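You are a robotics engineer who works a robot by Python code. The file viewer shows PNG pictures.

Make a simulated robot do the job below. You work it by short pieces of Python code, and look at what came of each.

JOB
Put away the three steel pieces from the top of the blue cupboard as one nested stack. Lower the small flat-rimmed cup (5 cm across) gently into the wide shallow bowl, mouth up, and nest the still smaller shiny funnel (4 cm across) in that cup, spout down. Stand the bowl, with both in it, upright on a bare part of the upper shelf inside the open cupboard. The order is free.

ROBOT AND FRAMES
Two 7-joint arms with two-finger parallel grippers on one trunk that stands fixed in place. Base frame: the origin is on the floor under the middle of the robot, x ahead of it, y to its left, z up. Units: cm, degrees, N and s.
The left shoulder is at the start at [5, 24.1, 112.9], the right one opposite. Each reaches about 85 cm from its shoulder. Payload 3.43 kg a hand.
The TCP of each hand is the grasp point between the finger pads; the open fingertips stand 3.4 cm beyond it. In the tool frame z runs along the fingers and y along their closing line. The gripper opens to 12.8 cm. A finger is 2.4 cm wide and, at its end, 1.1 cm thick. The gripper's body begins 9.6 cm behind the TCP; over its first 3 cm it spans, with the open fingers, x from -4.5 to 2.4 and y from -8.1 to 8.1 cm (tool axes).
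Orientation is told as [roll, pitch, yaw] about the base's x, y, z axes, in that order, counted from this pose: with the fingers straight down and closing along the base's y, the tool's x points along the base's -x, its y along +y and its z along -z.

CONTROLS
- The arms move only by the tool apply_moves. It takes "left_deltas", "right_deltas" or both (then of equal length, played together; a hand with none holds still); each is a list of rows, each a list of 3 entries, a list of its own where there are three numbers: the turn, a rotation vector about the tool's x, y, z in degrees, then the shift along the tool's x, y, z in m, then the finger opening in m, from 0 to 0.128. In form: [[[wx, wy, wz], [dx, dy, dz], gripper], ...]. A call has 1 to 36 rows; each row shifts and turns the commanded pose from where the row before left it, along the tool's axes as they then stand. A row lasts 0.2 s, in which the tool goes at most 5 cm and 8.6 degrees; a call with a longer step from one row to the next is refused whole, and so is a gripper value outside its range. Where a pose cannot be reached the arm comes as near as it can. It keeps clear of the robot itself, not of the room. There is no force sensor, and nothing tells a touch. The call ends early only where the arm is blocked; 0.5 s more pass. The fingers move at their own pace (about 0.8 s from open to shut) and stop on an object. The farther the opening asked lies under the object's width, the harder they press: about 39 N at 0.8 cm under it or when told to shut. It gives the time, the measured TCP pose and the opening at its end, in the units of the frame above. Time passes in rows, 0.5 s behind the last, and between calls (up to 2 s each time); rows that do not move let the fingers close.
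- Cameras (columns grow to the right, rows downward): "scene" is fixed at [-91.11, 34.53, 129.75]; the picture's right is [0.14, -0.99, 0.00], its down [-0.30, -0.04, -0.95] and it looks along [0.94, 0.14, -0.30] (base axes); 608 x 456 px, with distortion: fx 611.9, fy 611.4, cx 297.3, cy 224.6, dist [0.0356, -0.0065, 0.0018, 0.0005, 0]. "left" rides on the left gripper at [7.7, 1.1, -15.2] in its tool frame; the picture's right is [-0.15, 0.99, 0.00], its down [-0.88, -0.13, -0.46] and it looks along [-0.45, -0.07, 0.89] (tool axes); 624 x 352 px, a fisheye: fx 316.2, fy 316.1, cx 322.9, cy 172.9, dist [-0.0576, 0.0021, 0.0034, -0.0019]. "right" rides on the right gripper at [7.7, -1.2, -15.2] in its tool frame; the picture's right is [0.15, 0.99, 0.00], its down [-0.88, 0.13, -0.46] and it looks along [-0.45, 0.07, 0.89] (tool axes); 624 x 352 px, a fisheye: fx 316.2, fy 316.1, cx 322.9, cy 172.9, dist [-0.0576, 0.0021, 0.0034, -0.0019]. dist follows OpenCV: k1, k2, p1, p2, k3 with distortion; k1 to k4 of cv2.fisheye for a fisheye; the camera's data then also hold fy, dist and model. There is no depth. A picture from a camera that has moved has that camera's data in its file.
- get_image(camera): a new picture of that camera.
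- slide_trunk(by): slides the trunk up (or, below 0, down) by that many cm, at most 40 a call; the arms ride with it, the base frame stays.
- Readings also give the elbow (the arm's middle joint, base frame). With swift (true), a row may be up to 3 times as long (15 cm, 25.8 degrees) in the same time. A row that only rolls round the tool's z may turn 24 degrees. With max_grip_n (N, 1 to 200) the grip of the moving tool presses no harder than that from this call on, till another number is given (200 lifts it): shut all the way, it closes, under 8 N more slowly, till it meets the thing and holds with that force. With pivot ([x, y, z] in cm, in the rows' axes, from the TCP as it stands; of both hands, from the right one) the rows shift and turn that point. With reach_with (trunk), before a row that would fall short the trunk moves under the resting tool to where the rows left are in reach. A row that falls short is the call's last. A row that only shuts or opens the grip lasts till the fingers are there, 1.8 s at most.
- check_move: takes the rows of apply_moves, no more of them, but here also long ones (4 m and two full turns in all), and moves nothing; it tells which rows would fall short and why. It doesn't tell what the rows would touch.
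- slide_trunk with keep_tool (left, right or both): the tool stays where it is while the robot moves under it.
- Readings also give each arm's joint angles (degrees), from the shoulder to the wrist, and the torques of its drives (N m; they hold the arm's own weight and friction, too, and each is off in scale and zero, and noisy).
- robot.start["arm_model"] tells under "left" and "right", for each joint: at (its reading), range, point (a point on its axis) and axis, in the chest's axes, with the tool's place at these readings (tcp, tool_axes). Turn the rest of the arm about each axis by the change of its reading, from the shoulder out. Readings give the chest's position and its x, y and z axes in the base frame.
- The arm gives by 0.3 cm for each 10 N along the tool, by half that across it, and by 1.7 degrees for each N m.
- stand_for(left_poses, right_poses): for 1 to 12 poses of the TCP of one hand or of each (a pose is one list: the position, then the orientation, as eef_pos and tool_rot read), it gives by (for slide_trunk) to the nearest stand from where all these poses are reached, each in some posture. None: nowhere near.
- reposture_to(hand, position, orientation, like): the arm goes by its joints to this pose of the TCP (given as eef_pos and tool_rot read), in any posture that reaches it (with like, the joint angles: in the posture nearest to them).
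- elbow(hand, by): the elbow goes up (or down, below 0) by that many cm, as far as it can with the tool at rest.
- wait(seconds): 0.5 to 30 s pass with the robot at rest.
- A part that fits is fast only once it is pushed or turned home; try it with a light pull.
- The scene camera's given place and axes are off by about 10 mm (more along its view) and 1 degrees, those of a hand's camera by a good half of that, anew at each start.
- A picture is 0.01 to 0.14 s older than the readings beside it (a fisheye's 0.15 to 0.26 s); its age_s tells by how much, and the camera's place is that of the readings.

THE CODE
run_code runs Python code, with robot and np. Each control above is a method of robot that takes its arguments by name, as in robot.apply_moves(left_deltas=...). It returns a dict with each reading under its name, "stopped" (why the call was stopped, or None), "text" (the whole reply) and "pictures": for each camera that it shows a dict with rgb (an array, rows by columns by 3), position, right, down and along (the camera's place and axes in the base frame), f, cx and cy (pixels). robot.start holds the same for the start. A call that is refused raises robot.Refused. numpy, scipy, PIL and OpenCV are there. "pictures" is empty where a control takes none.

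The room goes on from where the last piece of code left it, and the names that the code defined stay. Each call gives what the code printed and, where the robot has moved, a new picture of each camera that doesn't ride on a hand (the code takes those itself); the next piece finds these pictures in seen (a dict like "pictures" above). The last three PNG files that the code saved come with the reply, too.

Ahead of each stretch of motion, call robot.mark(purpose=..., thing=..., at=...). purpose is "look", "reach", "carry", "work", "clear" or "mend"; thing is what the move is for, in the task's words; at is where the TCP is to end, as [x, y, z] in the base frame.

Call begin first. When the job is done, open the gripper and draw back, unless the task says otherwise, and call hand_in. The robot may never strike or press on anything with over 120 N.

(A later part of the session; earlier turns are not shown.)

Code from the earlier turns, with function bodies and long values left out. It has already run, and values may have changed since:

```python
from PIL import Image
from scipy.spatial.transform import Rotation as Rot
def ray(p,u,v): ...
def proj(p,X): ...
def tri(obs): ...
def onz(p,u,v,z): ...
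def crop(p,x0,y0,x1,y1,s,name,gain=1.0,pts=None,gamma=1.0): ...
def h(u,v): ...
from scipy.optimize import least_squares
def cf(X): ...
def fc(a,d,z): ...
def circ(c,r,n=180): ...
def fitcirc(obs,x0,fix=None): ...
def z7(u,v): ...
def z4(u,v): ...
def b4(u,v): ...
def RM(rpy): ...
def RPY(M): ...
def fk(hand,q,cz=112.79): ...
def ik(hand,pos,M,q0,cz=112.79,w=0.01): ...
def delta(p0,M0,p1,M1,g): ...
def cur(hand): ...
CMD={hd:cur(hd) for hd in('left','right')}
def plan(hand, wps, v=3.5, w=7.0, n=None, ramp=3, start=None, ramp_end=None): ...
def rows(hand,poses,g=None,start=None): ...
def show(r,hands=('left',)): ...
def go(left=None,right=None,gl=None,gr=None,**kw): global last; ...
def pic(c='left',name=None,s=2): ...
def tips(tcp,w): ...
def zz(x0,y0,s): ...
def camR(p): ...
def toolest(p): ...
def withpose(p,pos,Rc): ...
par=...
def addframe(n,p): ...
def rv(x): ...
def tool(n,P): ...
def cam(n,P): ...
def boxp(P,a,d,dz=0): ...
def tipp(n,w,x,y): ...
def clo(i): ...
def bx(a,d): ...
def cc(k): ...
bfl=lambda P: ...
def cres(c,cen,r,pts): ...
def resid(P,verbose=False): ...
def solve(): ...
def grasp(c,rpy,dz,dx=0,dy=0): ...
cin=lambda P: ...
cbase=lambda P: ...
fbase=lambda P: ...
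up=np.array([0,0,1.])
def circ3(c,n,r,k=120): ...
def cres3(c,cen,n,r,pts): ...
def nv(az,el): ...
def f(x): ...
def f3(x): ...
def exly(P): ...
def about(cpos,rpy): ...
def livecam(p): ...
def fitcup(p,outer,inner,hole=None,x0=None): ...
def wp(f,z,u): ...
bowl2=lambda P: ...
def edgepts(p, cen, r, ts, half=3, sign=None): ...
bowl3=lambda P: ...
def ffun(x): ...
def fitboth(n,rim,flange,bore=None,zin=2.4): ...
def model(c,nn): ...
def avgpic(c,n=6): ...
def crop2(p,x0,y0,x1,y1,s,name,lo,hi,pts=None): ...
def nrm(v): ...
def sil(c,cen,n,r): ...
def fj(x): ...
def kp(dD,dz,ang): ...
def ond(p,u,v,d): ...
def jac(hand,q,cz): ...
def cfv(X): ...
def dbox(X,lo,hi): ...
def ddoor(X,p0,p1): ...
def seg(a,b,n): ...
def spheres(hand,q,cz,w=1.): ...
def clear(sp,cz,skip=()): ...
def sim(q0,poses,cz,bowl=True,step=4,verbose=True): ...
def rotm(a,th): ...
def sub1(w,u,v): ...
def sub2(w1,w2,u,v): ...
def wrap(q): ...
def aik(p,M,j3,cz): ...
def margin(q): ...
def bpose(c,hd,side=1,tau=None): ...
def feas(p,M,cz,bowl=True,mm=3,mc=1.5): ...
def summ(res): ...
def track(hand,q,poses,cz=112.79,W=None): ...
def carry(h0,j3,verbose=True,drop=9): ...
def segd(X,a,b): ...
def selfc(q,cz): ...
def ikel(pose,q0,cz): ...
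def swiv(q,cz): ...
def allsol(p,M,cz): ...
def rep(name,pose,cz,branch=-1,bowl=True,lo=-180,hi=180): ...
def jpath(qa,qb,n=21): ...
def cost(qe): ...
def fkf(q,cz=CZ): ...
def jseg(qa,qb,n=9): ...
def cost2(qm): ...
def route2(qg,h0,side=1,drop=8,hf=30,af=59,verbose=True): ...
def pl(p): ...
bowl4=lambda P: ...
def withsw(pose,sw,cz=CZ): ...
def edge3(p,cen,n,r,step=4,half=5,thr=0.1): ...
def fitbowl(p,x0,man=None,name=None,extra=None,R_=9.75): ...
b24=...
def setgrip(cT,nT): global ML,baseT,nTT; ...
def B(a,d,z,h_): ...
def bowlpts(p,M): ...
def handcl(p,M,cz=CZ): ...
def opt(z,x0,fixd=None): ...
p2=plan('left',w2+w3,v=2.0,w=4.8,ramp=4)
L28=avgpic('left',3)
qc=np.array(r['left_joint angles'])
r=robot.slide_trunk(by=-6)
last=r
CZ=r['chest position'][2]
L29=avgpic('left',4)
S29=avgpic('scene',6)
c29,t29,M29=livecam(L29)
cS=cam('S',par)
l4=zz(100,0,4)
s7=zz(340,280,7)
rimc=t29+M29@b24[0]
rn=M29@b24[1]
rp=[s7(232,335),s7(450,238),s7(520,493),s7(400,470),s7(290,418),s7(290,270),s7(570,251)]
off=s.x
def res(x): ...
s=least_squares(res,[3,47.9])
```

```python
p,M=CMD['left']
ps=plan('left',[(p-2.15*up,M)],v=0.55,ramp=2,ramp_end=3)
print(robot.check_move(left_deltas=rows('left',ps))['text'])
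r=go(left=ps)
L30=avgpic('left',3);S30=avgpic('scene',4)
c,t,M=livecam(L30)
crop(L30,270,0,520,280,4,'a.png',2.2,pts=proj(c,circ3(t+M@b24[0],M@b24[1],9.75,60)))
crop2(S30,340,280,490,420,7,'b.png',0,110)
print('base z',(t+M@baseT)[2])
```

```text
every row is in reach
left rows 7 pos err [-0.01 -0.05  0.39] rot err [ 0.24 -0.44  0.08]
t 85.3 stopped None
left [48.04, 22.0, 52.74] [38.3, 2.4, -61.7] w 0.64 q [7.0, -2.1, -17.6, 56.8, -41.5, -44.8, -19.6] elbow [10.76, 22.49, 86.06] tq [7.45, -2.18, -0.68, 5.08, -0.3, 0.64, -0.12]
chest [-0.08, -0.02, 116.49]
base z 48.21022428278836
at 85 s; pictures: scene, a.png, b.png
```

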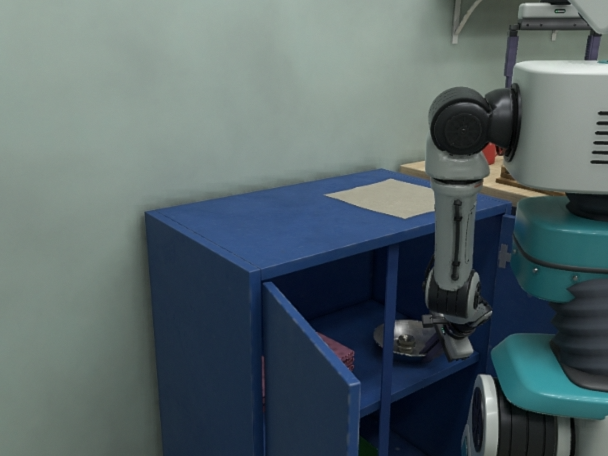

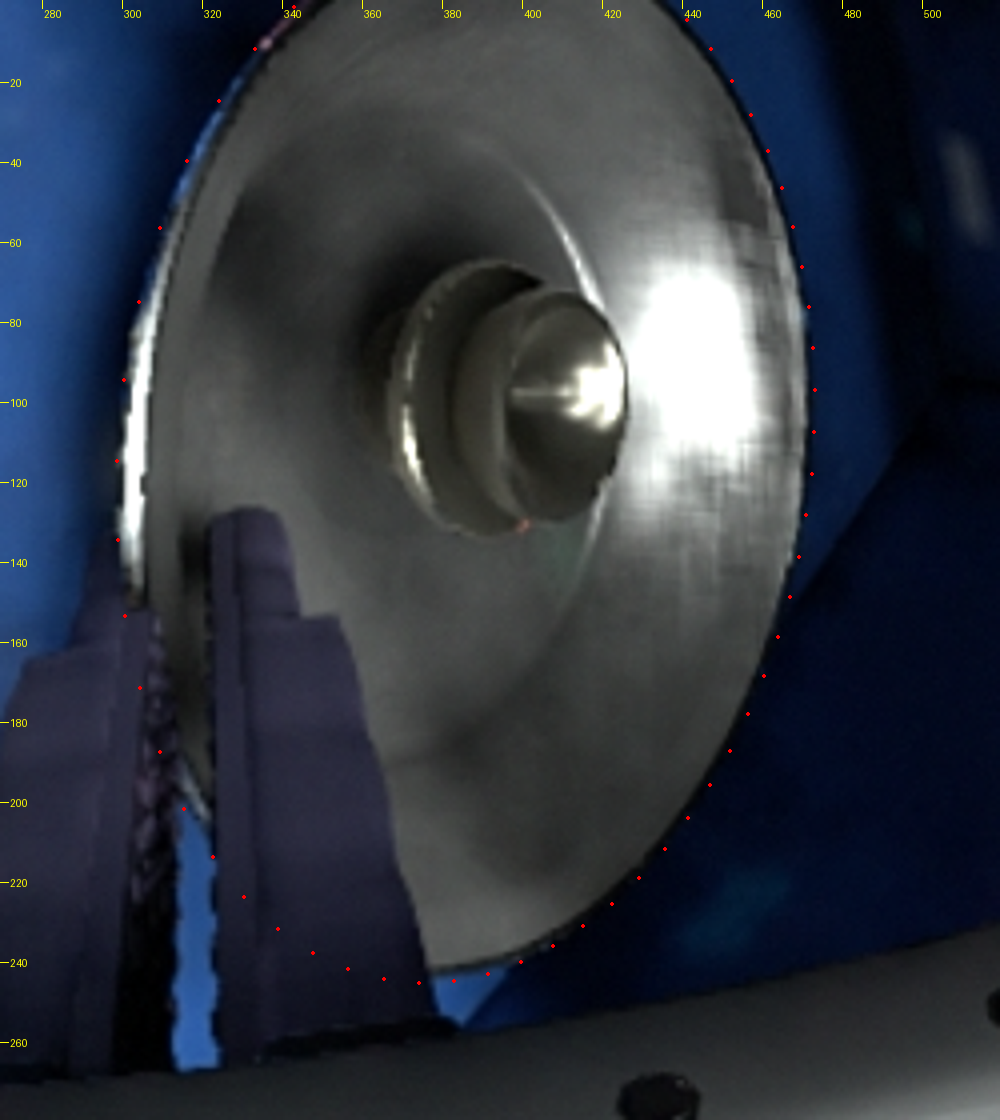

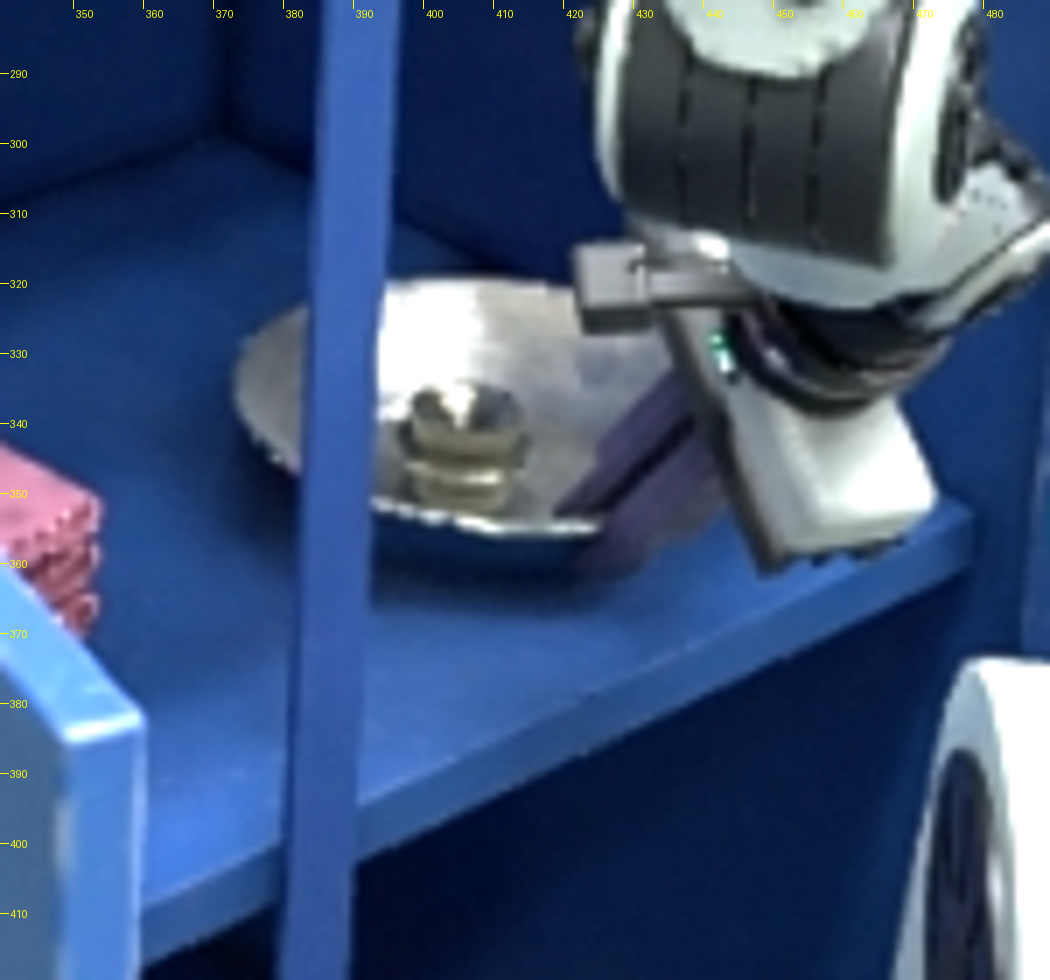

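```python
p,M=CMD['left'];p=p+0.33*up;zt=M[:,2]
Rz=lambda a:Rot.from_euler('z',a,degrees=True).as_matrix()
endp=fc(52,-7,62.5)
ret=plan('left',[(p-3*zt,M),(p-6*zt,M),(endp,Rz(-18)@M)],start=(p,M),v=2.6,w=5,ramp=4)
gl=[0.018 if np.linalg.norm(x[0]-p)<6.5 else 0.1 for x in ret]
print(gl,robot.check_move(left_deltas=rows('left',[(p,M)]+ret,[0.018]+gl))['text'])
tr=sim(np.array(last['left_joint angles']),ret,CZ,bowl=False,step=3)
robot.mark(purpose='clear',thing='wide shallow bowl with cup and funnel',at=[float(v) for v in endp])
r=go(left=[(p,M),(p,M)],gl=[0.011,0.018])
L31=avgpic('left',3)
c,t,M_=livecam(L31)
crop(L31,270,0,520,280,4,'a.png',2.2,pts=proj(c,circ3(t+M_@b24[0],M_@b24[1],9.75,60)))
```

```text
[0.018, 0.018, 0.018, 0.018, 0.1, 0.1, 0.1, 0.1, 0.1, 0.1, 0.1] every row is in reach
0 [  6.  -2. -18.  59. -40. -46. -21.] err 0.0 elb [ 29. -21.  86.] W [35. 14. 72.] ('elbow', 'torso') -0.6
3 [ -1.  -2. -19.  75. -38. -54. -27.] err 0.0 elb [ 26. -24.  85.] W [33. 13. 76.] ('fore', 'torso') -1.7
6 [-13.   1. -23.  95. -36. -59. -36.] err 0.0 elb [ 20. -27.  86.] W [27. 12. 80.] ('fore', 'torso') -4.1
9 [-19.   6. -27. 103. -33. -57. -41.] err 0.0 elb [ 16. -28.  87.] W [23. 12. 81.] ('fore', 'torso') -4.1
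10 [-19.   6. -27. 103. -33. -57. -42.] err 0.0 elb [ 16. -28.  87.] W [22. 12. 81.] ('fore', 'torso') -4.4
[(-4.4, 10, ('fore', 'torso')), (-0.8, 4, ('elbow', 'torso')), (2.1, 10, ('wrist', 'torso')), (4.1, 0, ('cam', 'post')), (5.7, 10, ('body', 'torso')), (5.8, 10, ('link', 'torso'))]
left rows 2 pos err [-0.08  0.07  0.16] rot err [ 0.14 -0.04 -0.  ]
t 86.2 stopped None
left [47.97, 22.12, 52.84] [37.9, 2.5, -61.8] w 1.82 q [6.9, -2.1, -17.6, 57.2, -40.8, -45.2, -20.4] elbow [10.51, 22.39, 86.07] tq [8.19, -1.04, -0.01, 5.53, -0.42, 0.23, -0.16]
chest [-0.06, -0.01, 116.48]
at 86 s; pictures: scene, a.png
```

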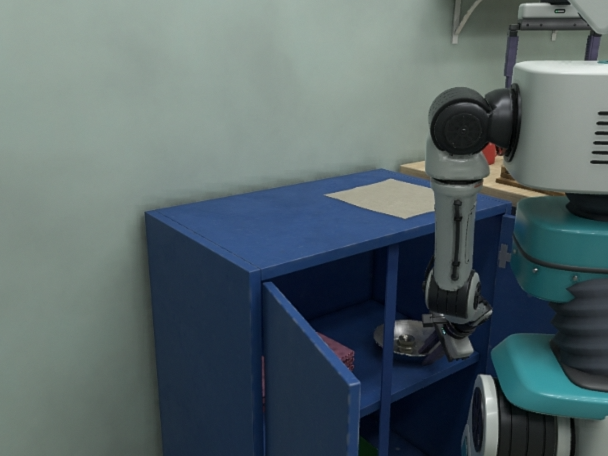

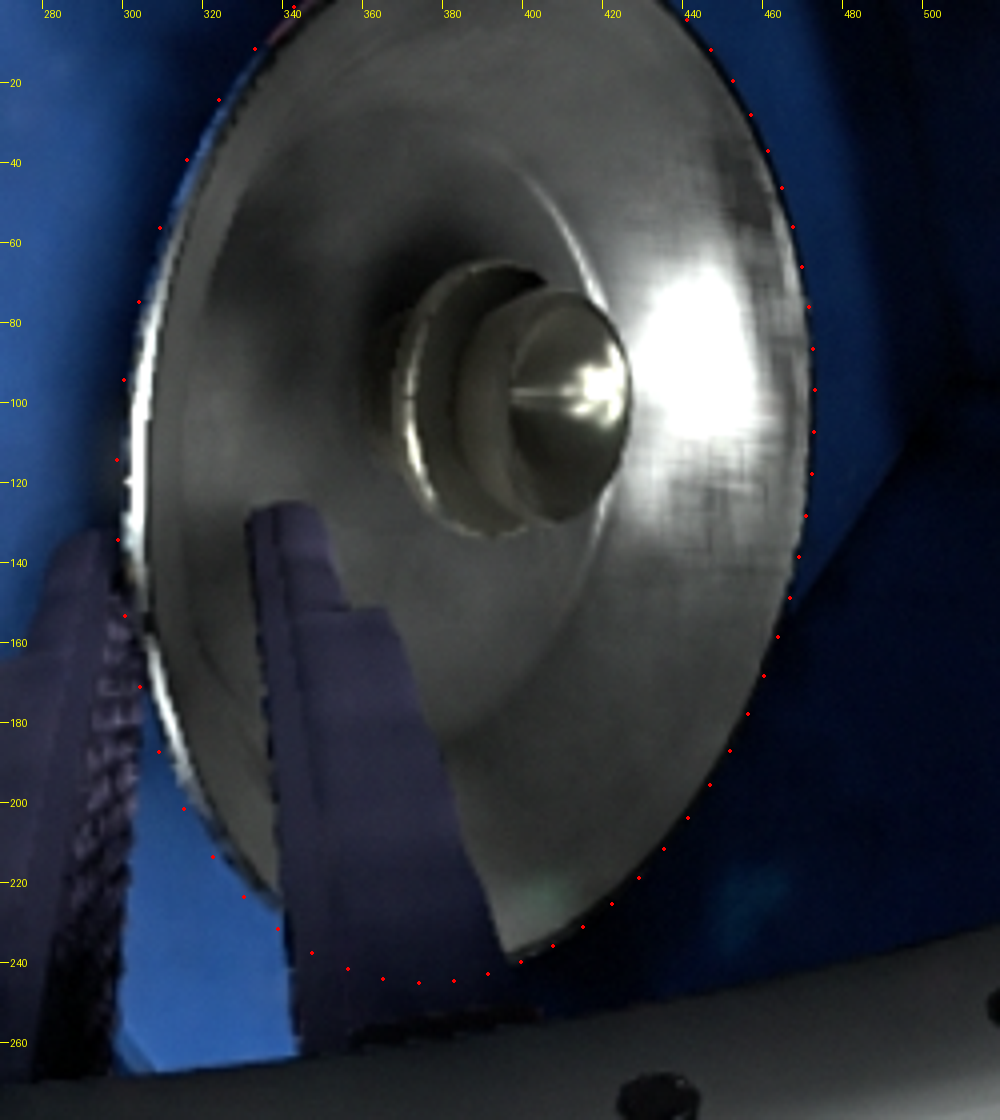

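```python
endp=fc(54,-4.5,63.5)
ret=plan('left',[(p-3*zt,M),(p-6*zt,M),(endp,Rz(-20)@M)],start=CMD['left'],v=2.4,w=5,ramp=4)
gl=[0.018 if np.linalg.norm(x[0]-p)<7 else 0.128 for x in ret]
print(gl,robot.check_move(left_deltas=rows('left',ret,gl))['text'])
tr=sim(np.array(last['left_joint angles']),ret,CZ,bowl=False,step=3)
robot.mark(purpose='clear',thing='wide shallow bowl with cup and funnel',at=[float(v) for v in endp])
r=go(left=ret,gl=gl)
L32=avgpic('left',4);S32=avgpic('scene',6);R32=pic('right')
crop(L32,200,0,624,300,3,'a.png',2.0,gamma=0.85)
crop2(S32,340,280,490,420,7,'b.png',0,130)
```

```text
[0.018, 0.018, 0.018, 0.018, 0.018, 0.128, 0.128, 0.128, 0.128, 0.128, 0.128, 0.128] every row is in reach
0 [  6.  -2. -18.  59. -40. -46. -21.] err 0.0 elb [ 29. -21.  86.] W [35. 14. 72.] ('elbow', 'torso') -0.6
3 [ -0.  -2. -18.  73. -39. -53. -26.] err 0.0 elb [ 26. -23.  86.] W [33. 13. 75.] ('fore', 'torso') -1.6
6 [ -9.  -0. -22.  91. -35. -59. -35.] err 0.0 elb [ 22. -26.  86.] W [29. 12. 80.] ('fore', 'torso') -2.8
9 [-14.   6. -26. 101. -29. -58. -45.] err 0.0 elb [ 18. -26.  86.] W [26. 13. 82.] ('fore', 'torso') -2.6
11 [-15.   7. -26. 102. -27. -58. -47.] err 0.0 elb [ 18. -26.  86.] W [25. 13. 82.] ('fore', 'torso') -2.1
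[(-3.3, 5, ('fore', 'torso')), (-0.8, 4, ('elbow', 'torso')), (4.1, 0, ('cam', 'post')), (5.2, 11, ('wrist', 'torso')), (8.9, 11, ('body', 'torso')), (8.9, 11, ('link', 'torso'))]
left rows 12 pos err [0.11 0.12 0.18] rot err [-0.01  0.1  -0.2 ]
t 88.9 stopped None
left [39.73, 16.3, 63.68] [37.7, 2.4, -82.0] w 12.77 q [-12.2, 11.6, -31.0, 102.5, -25.8, -60.3, -41.4] elbow [0.21, 29.28, 86.22] tq [3.62, -0.65, 0.41, 6.42, -0.55, 0.45, -0.12]
chest [-0.06, -0.01, 116.45]
at 89 s; pictures: scene, right.png, a.png, b.png
```

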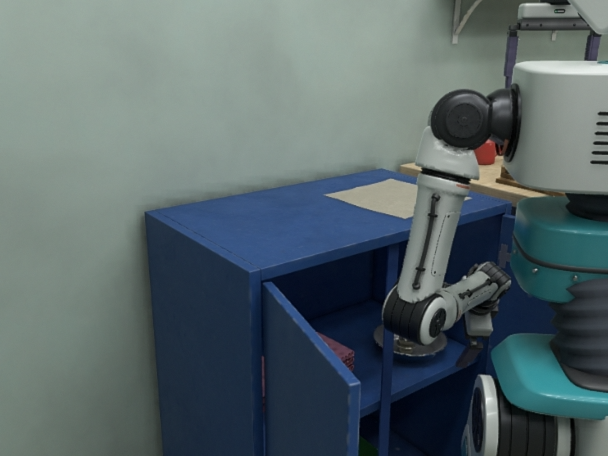

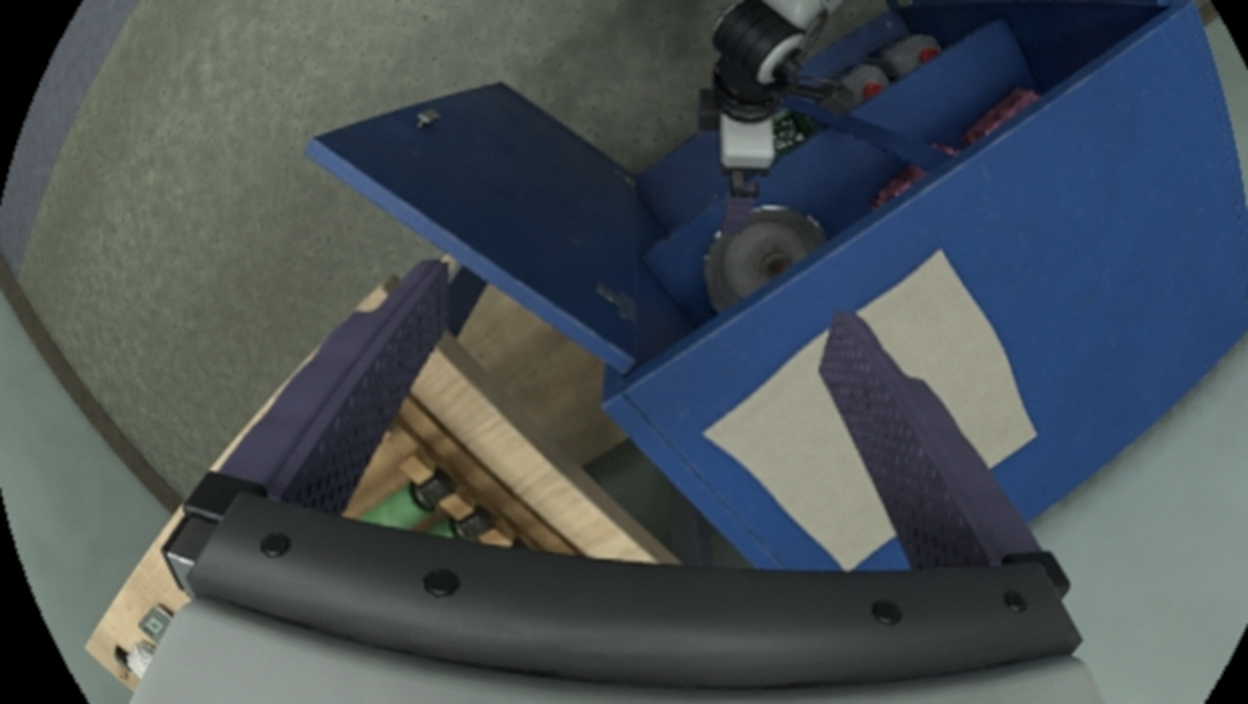

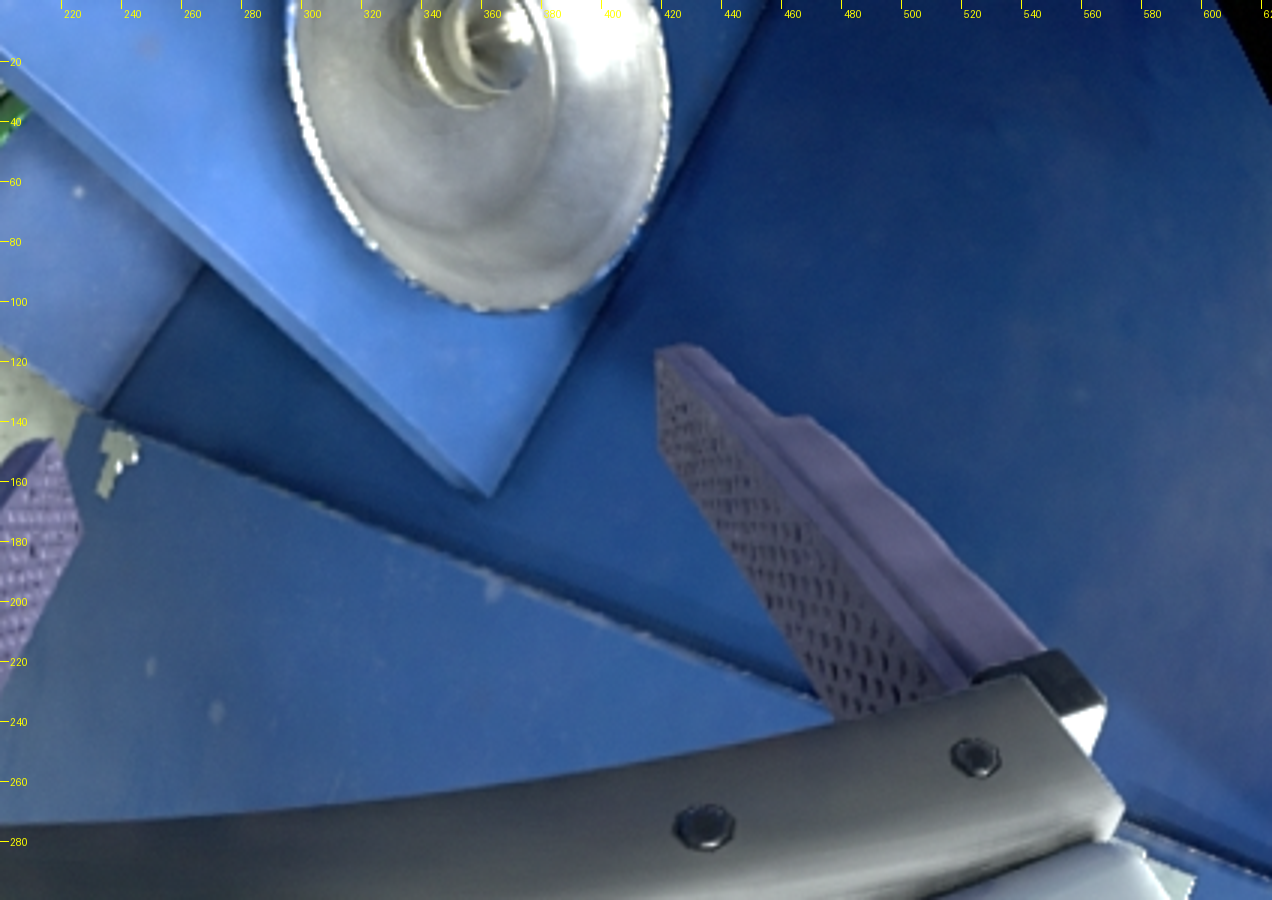

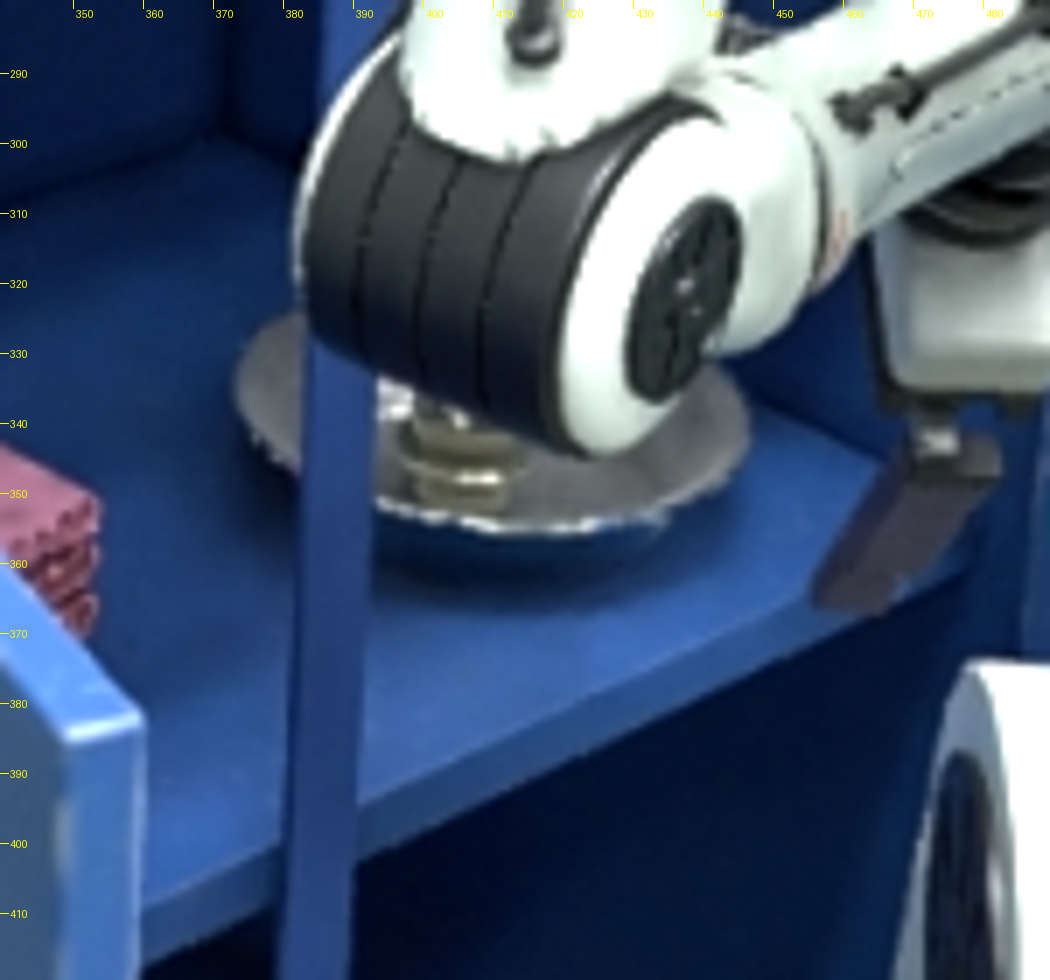

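```python
f3=zz(200,0,3)
c,t,M=livecam(L32)
pts=[f3(286,30),f3(305,150),f3(360,245),f3(440,300),f3(520,312),f3(600,280),f3(655,205),f3(671,110),f3(660,10)]
s=least_squares(lambda x:cres3(c,x[:3],[x[3],x[4],1],9.75,pts),np.r_[fc(58,14.5,52.3),0,0]);x=s.x
print(cf(x[:3]),'tilt',np.degrees(np.arctan(np.hypot(x[3],x[4]))),np.round(s.fun,1))
rim=circ(x[:3],9.75,90);print('finger to rim',min(np.linalg.norm(rim-q,axis=1).min() for q in tips((t,M),12.8)))
```

```text
[59.18 15.41 50.98] tilt 4.927550131593426 [-0.1 -0.1  0.5 -0.3 -0.4  0.4  0.4 -1.   0.5]
finger to rim 14.402552026333893
at 89 s; pictures: none, as the robot has not moved
```

```python
rp=np.array([s7(233,385),s7(270,455),s7(400,512),s7(540,535),s7(660,520),s7(752,425),s7(725,372),s7(285,318)])-off
s=least_squares(lambda x:np.r_[cres3(c,x[:3],[x[3],x[4],1],9.75,pts),cres3(cS,x[:3],[x[3],x[4],1],9.75,rp)*2],np.r_[fc(58,14.5,52.3),0,0]);x=s.x
print(cf(x[:3]),'tilt',np.degrees(np.arctan(np.hypot(x[3],x[4]))),np.round(s.fun,1))
rim=circ(x[:3],9.75,90);print('finger to rim',min(np.linalg.norm(rim-q,axis=1).min() for q in tips((t,M),12.8)))
```

```text
[58.14 14.64 52.31] tilt 0.9073921682341451 [-0.7  1.   1.5 -0.3 -1.2  0.2  1.4  0.3  1.  -0.6  0.6 -1.3 -0.4 -0.4
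 -1.5 -0.9 -2.2]
finger to rim 12.886155105735853
at 89 s; pictures: none, as the robot has not moved
```

Request:
hand_in()

```text
Handed in.
```

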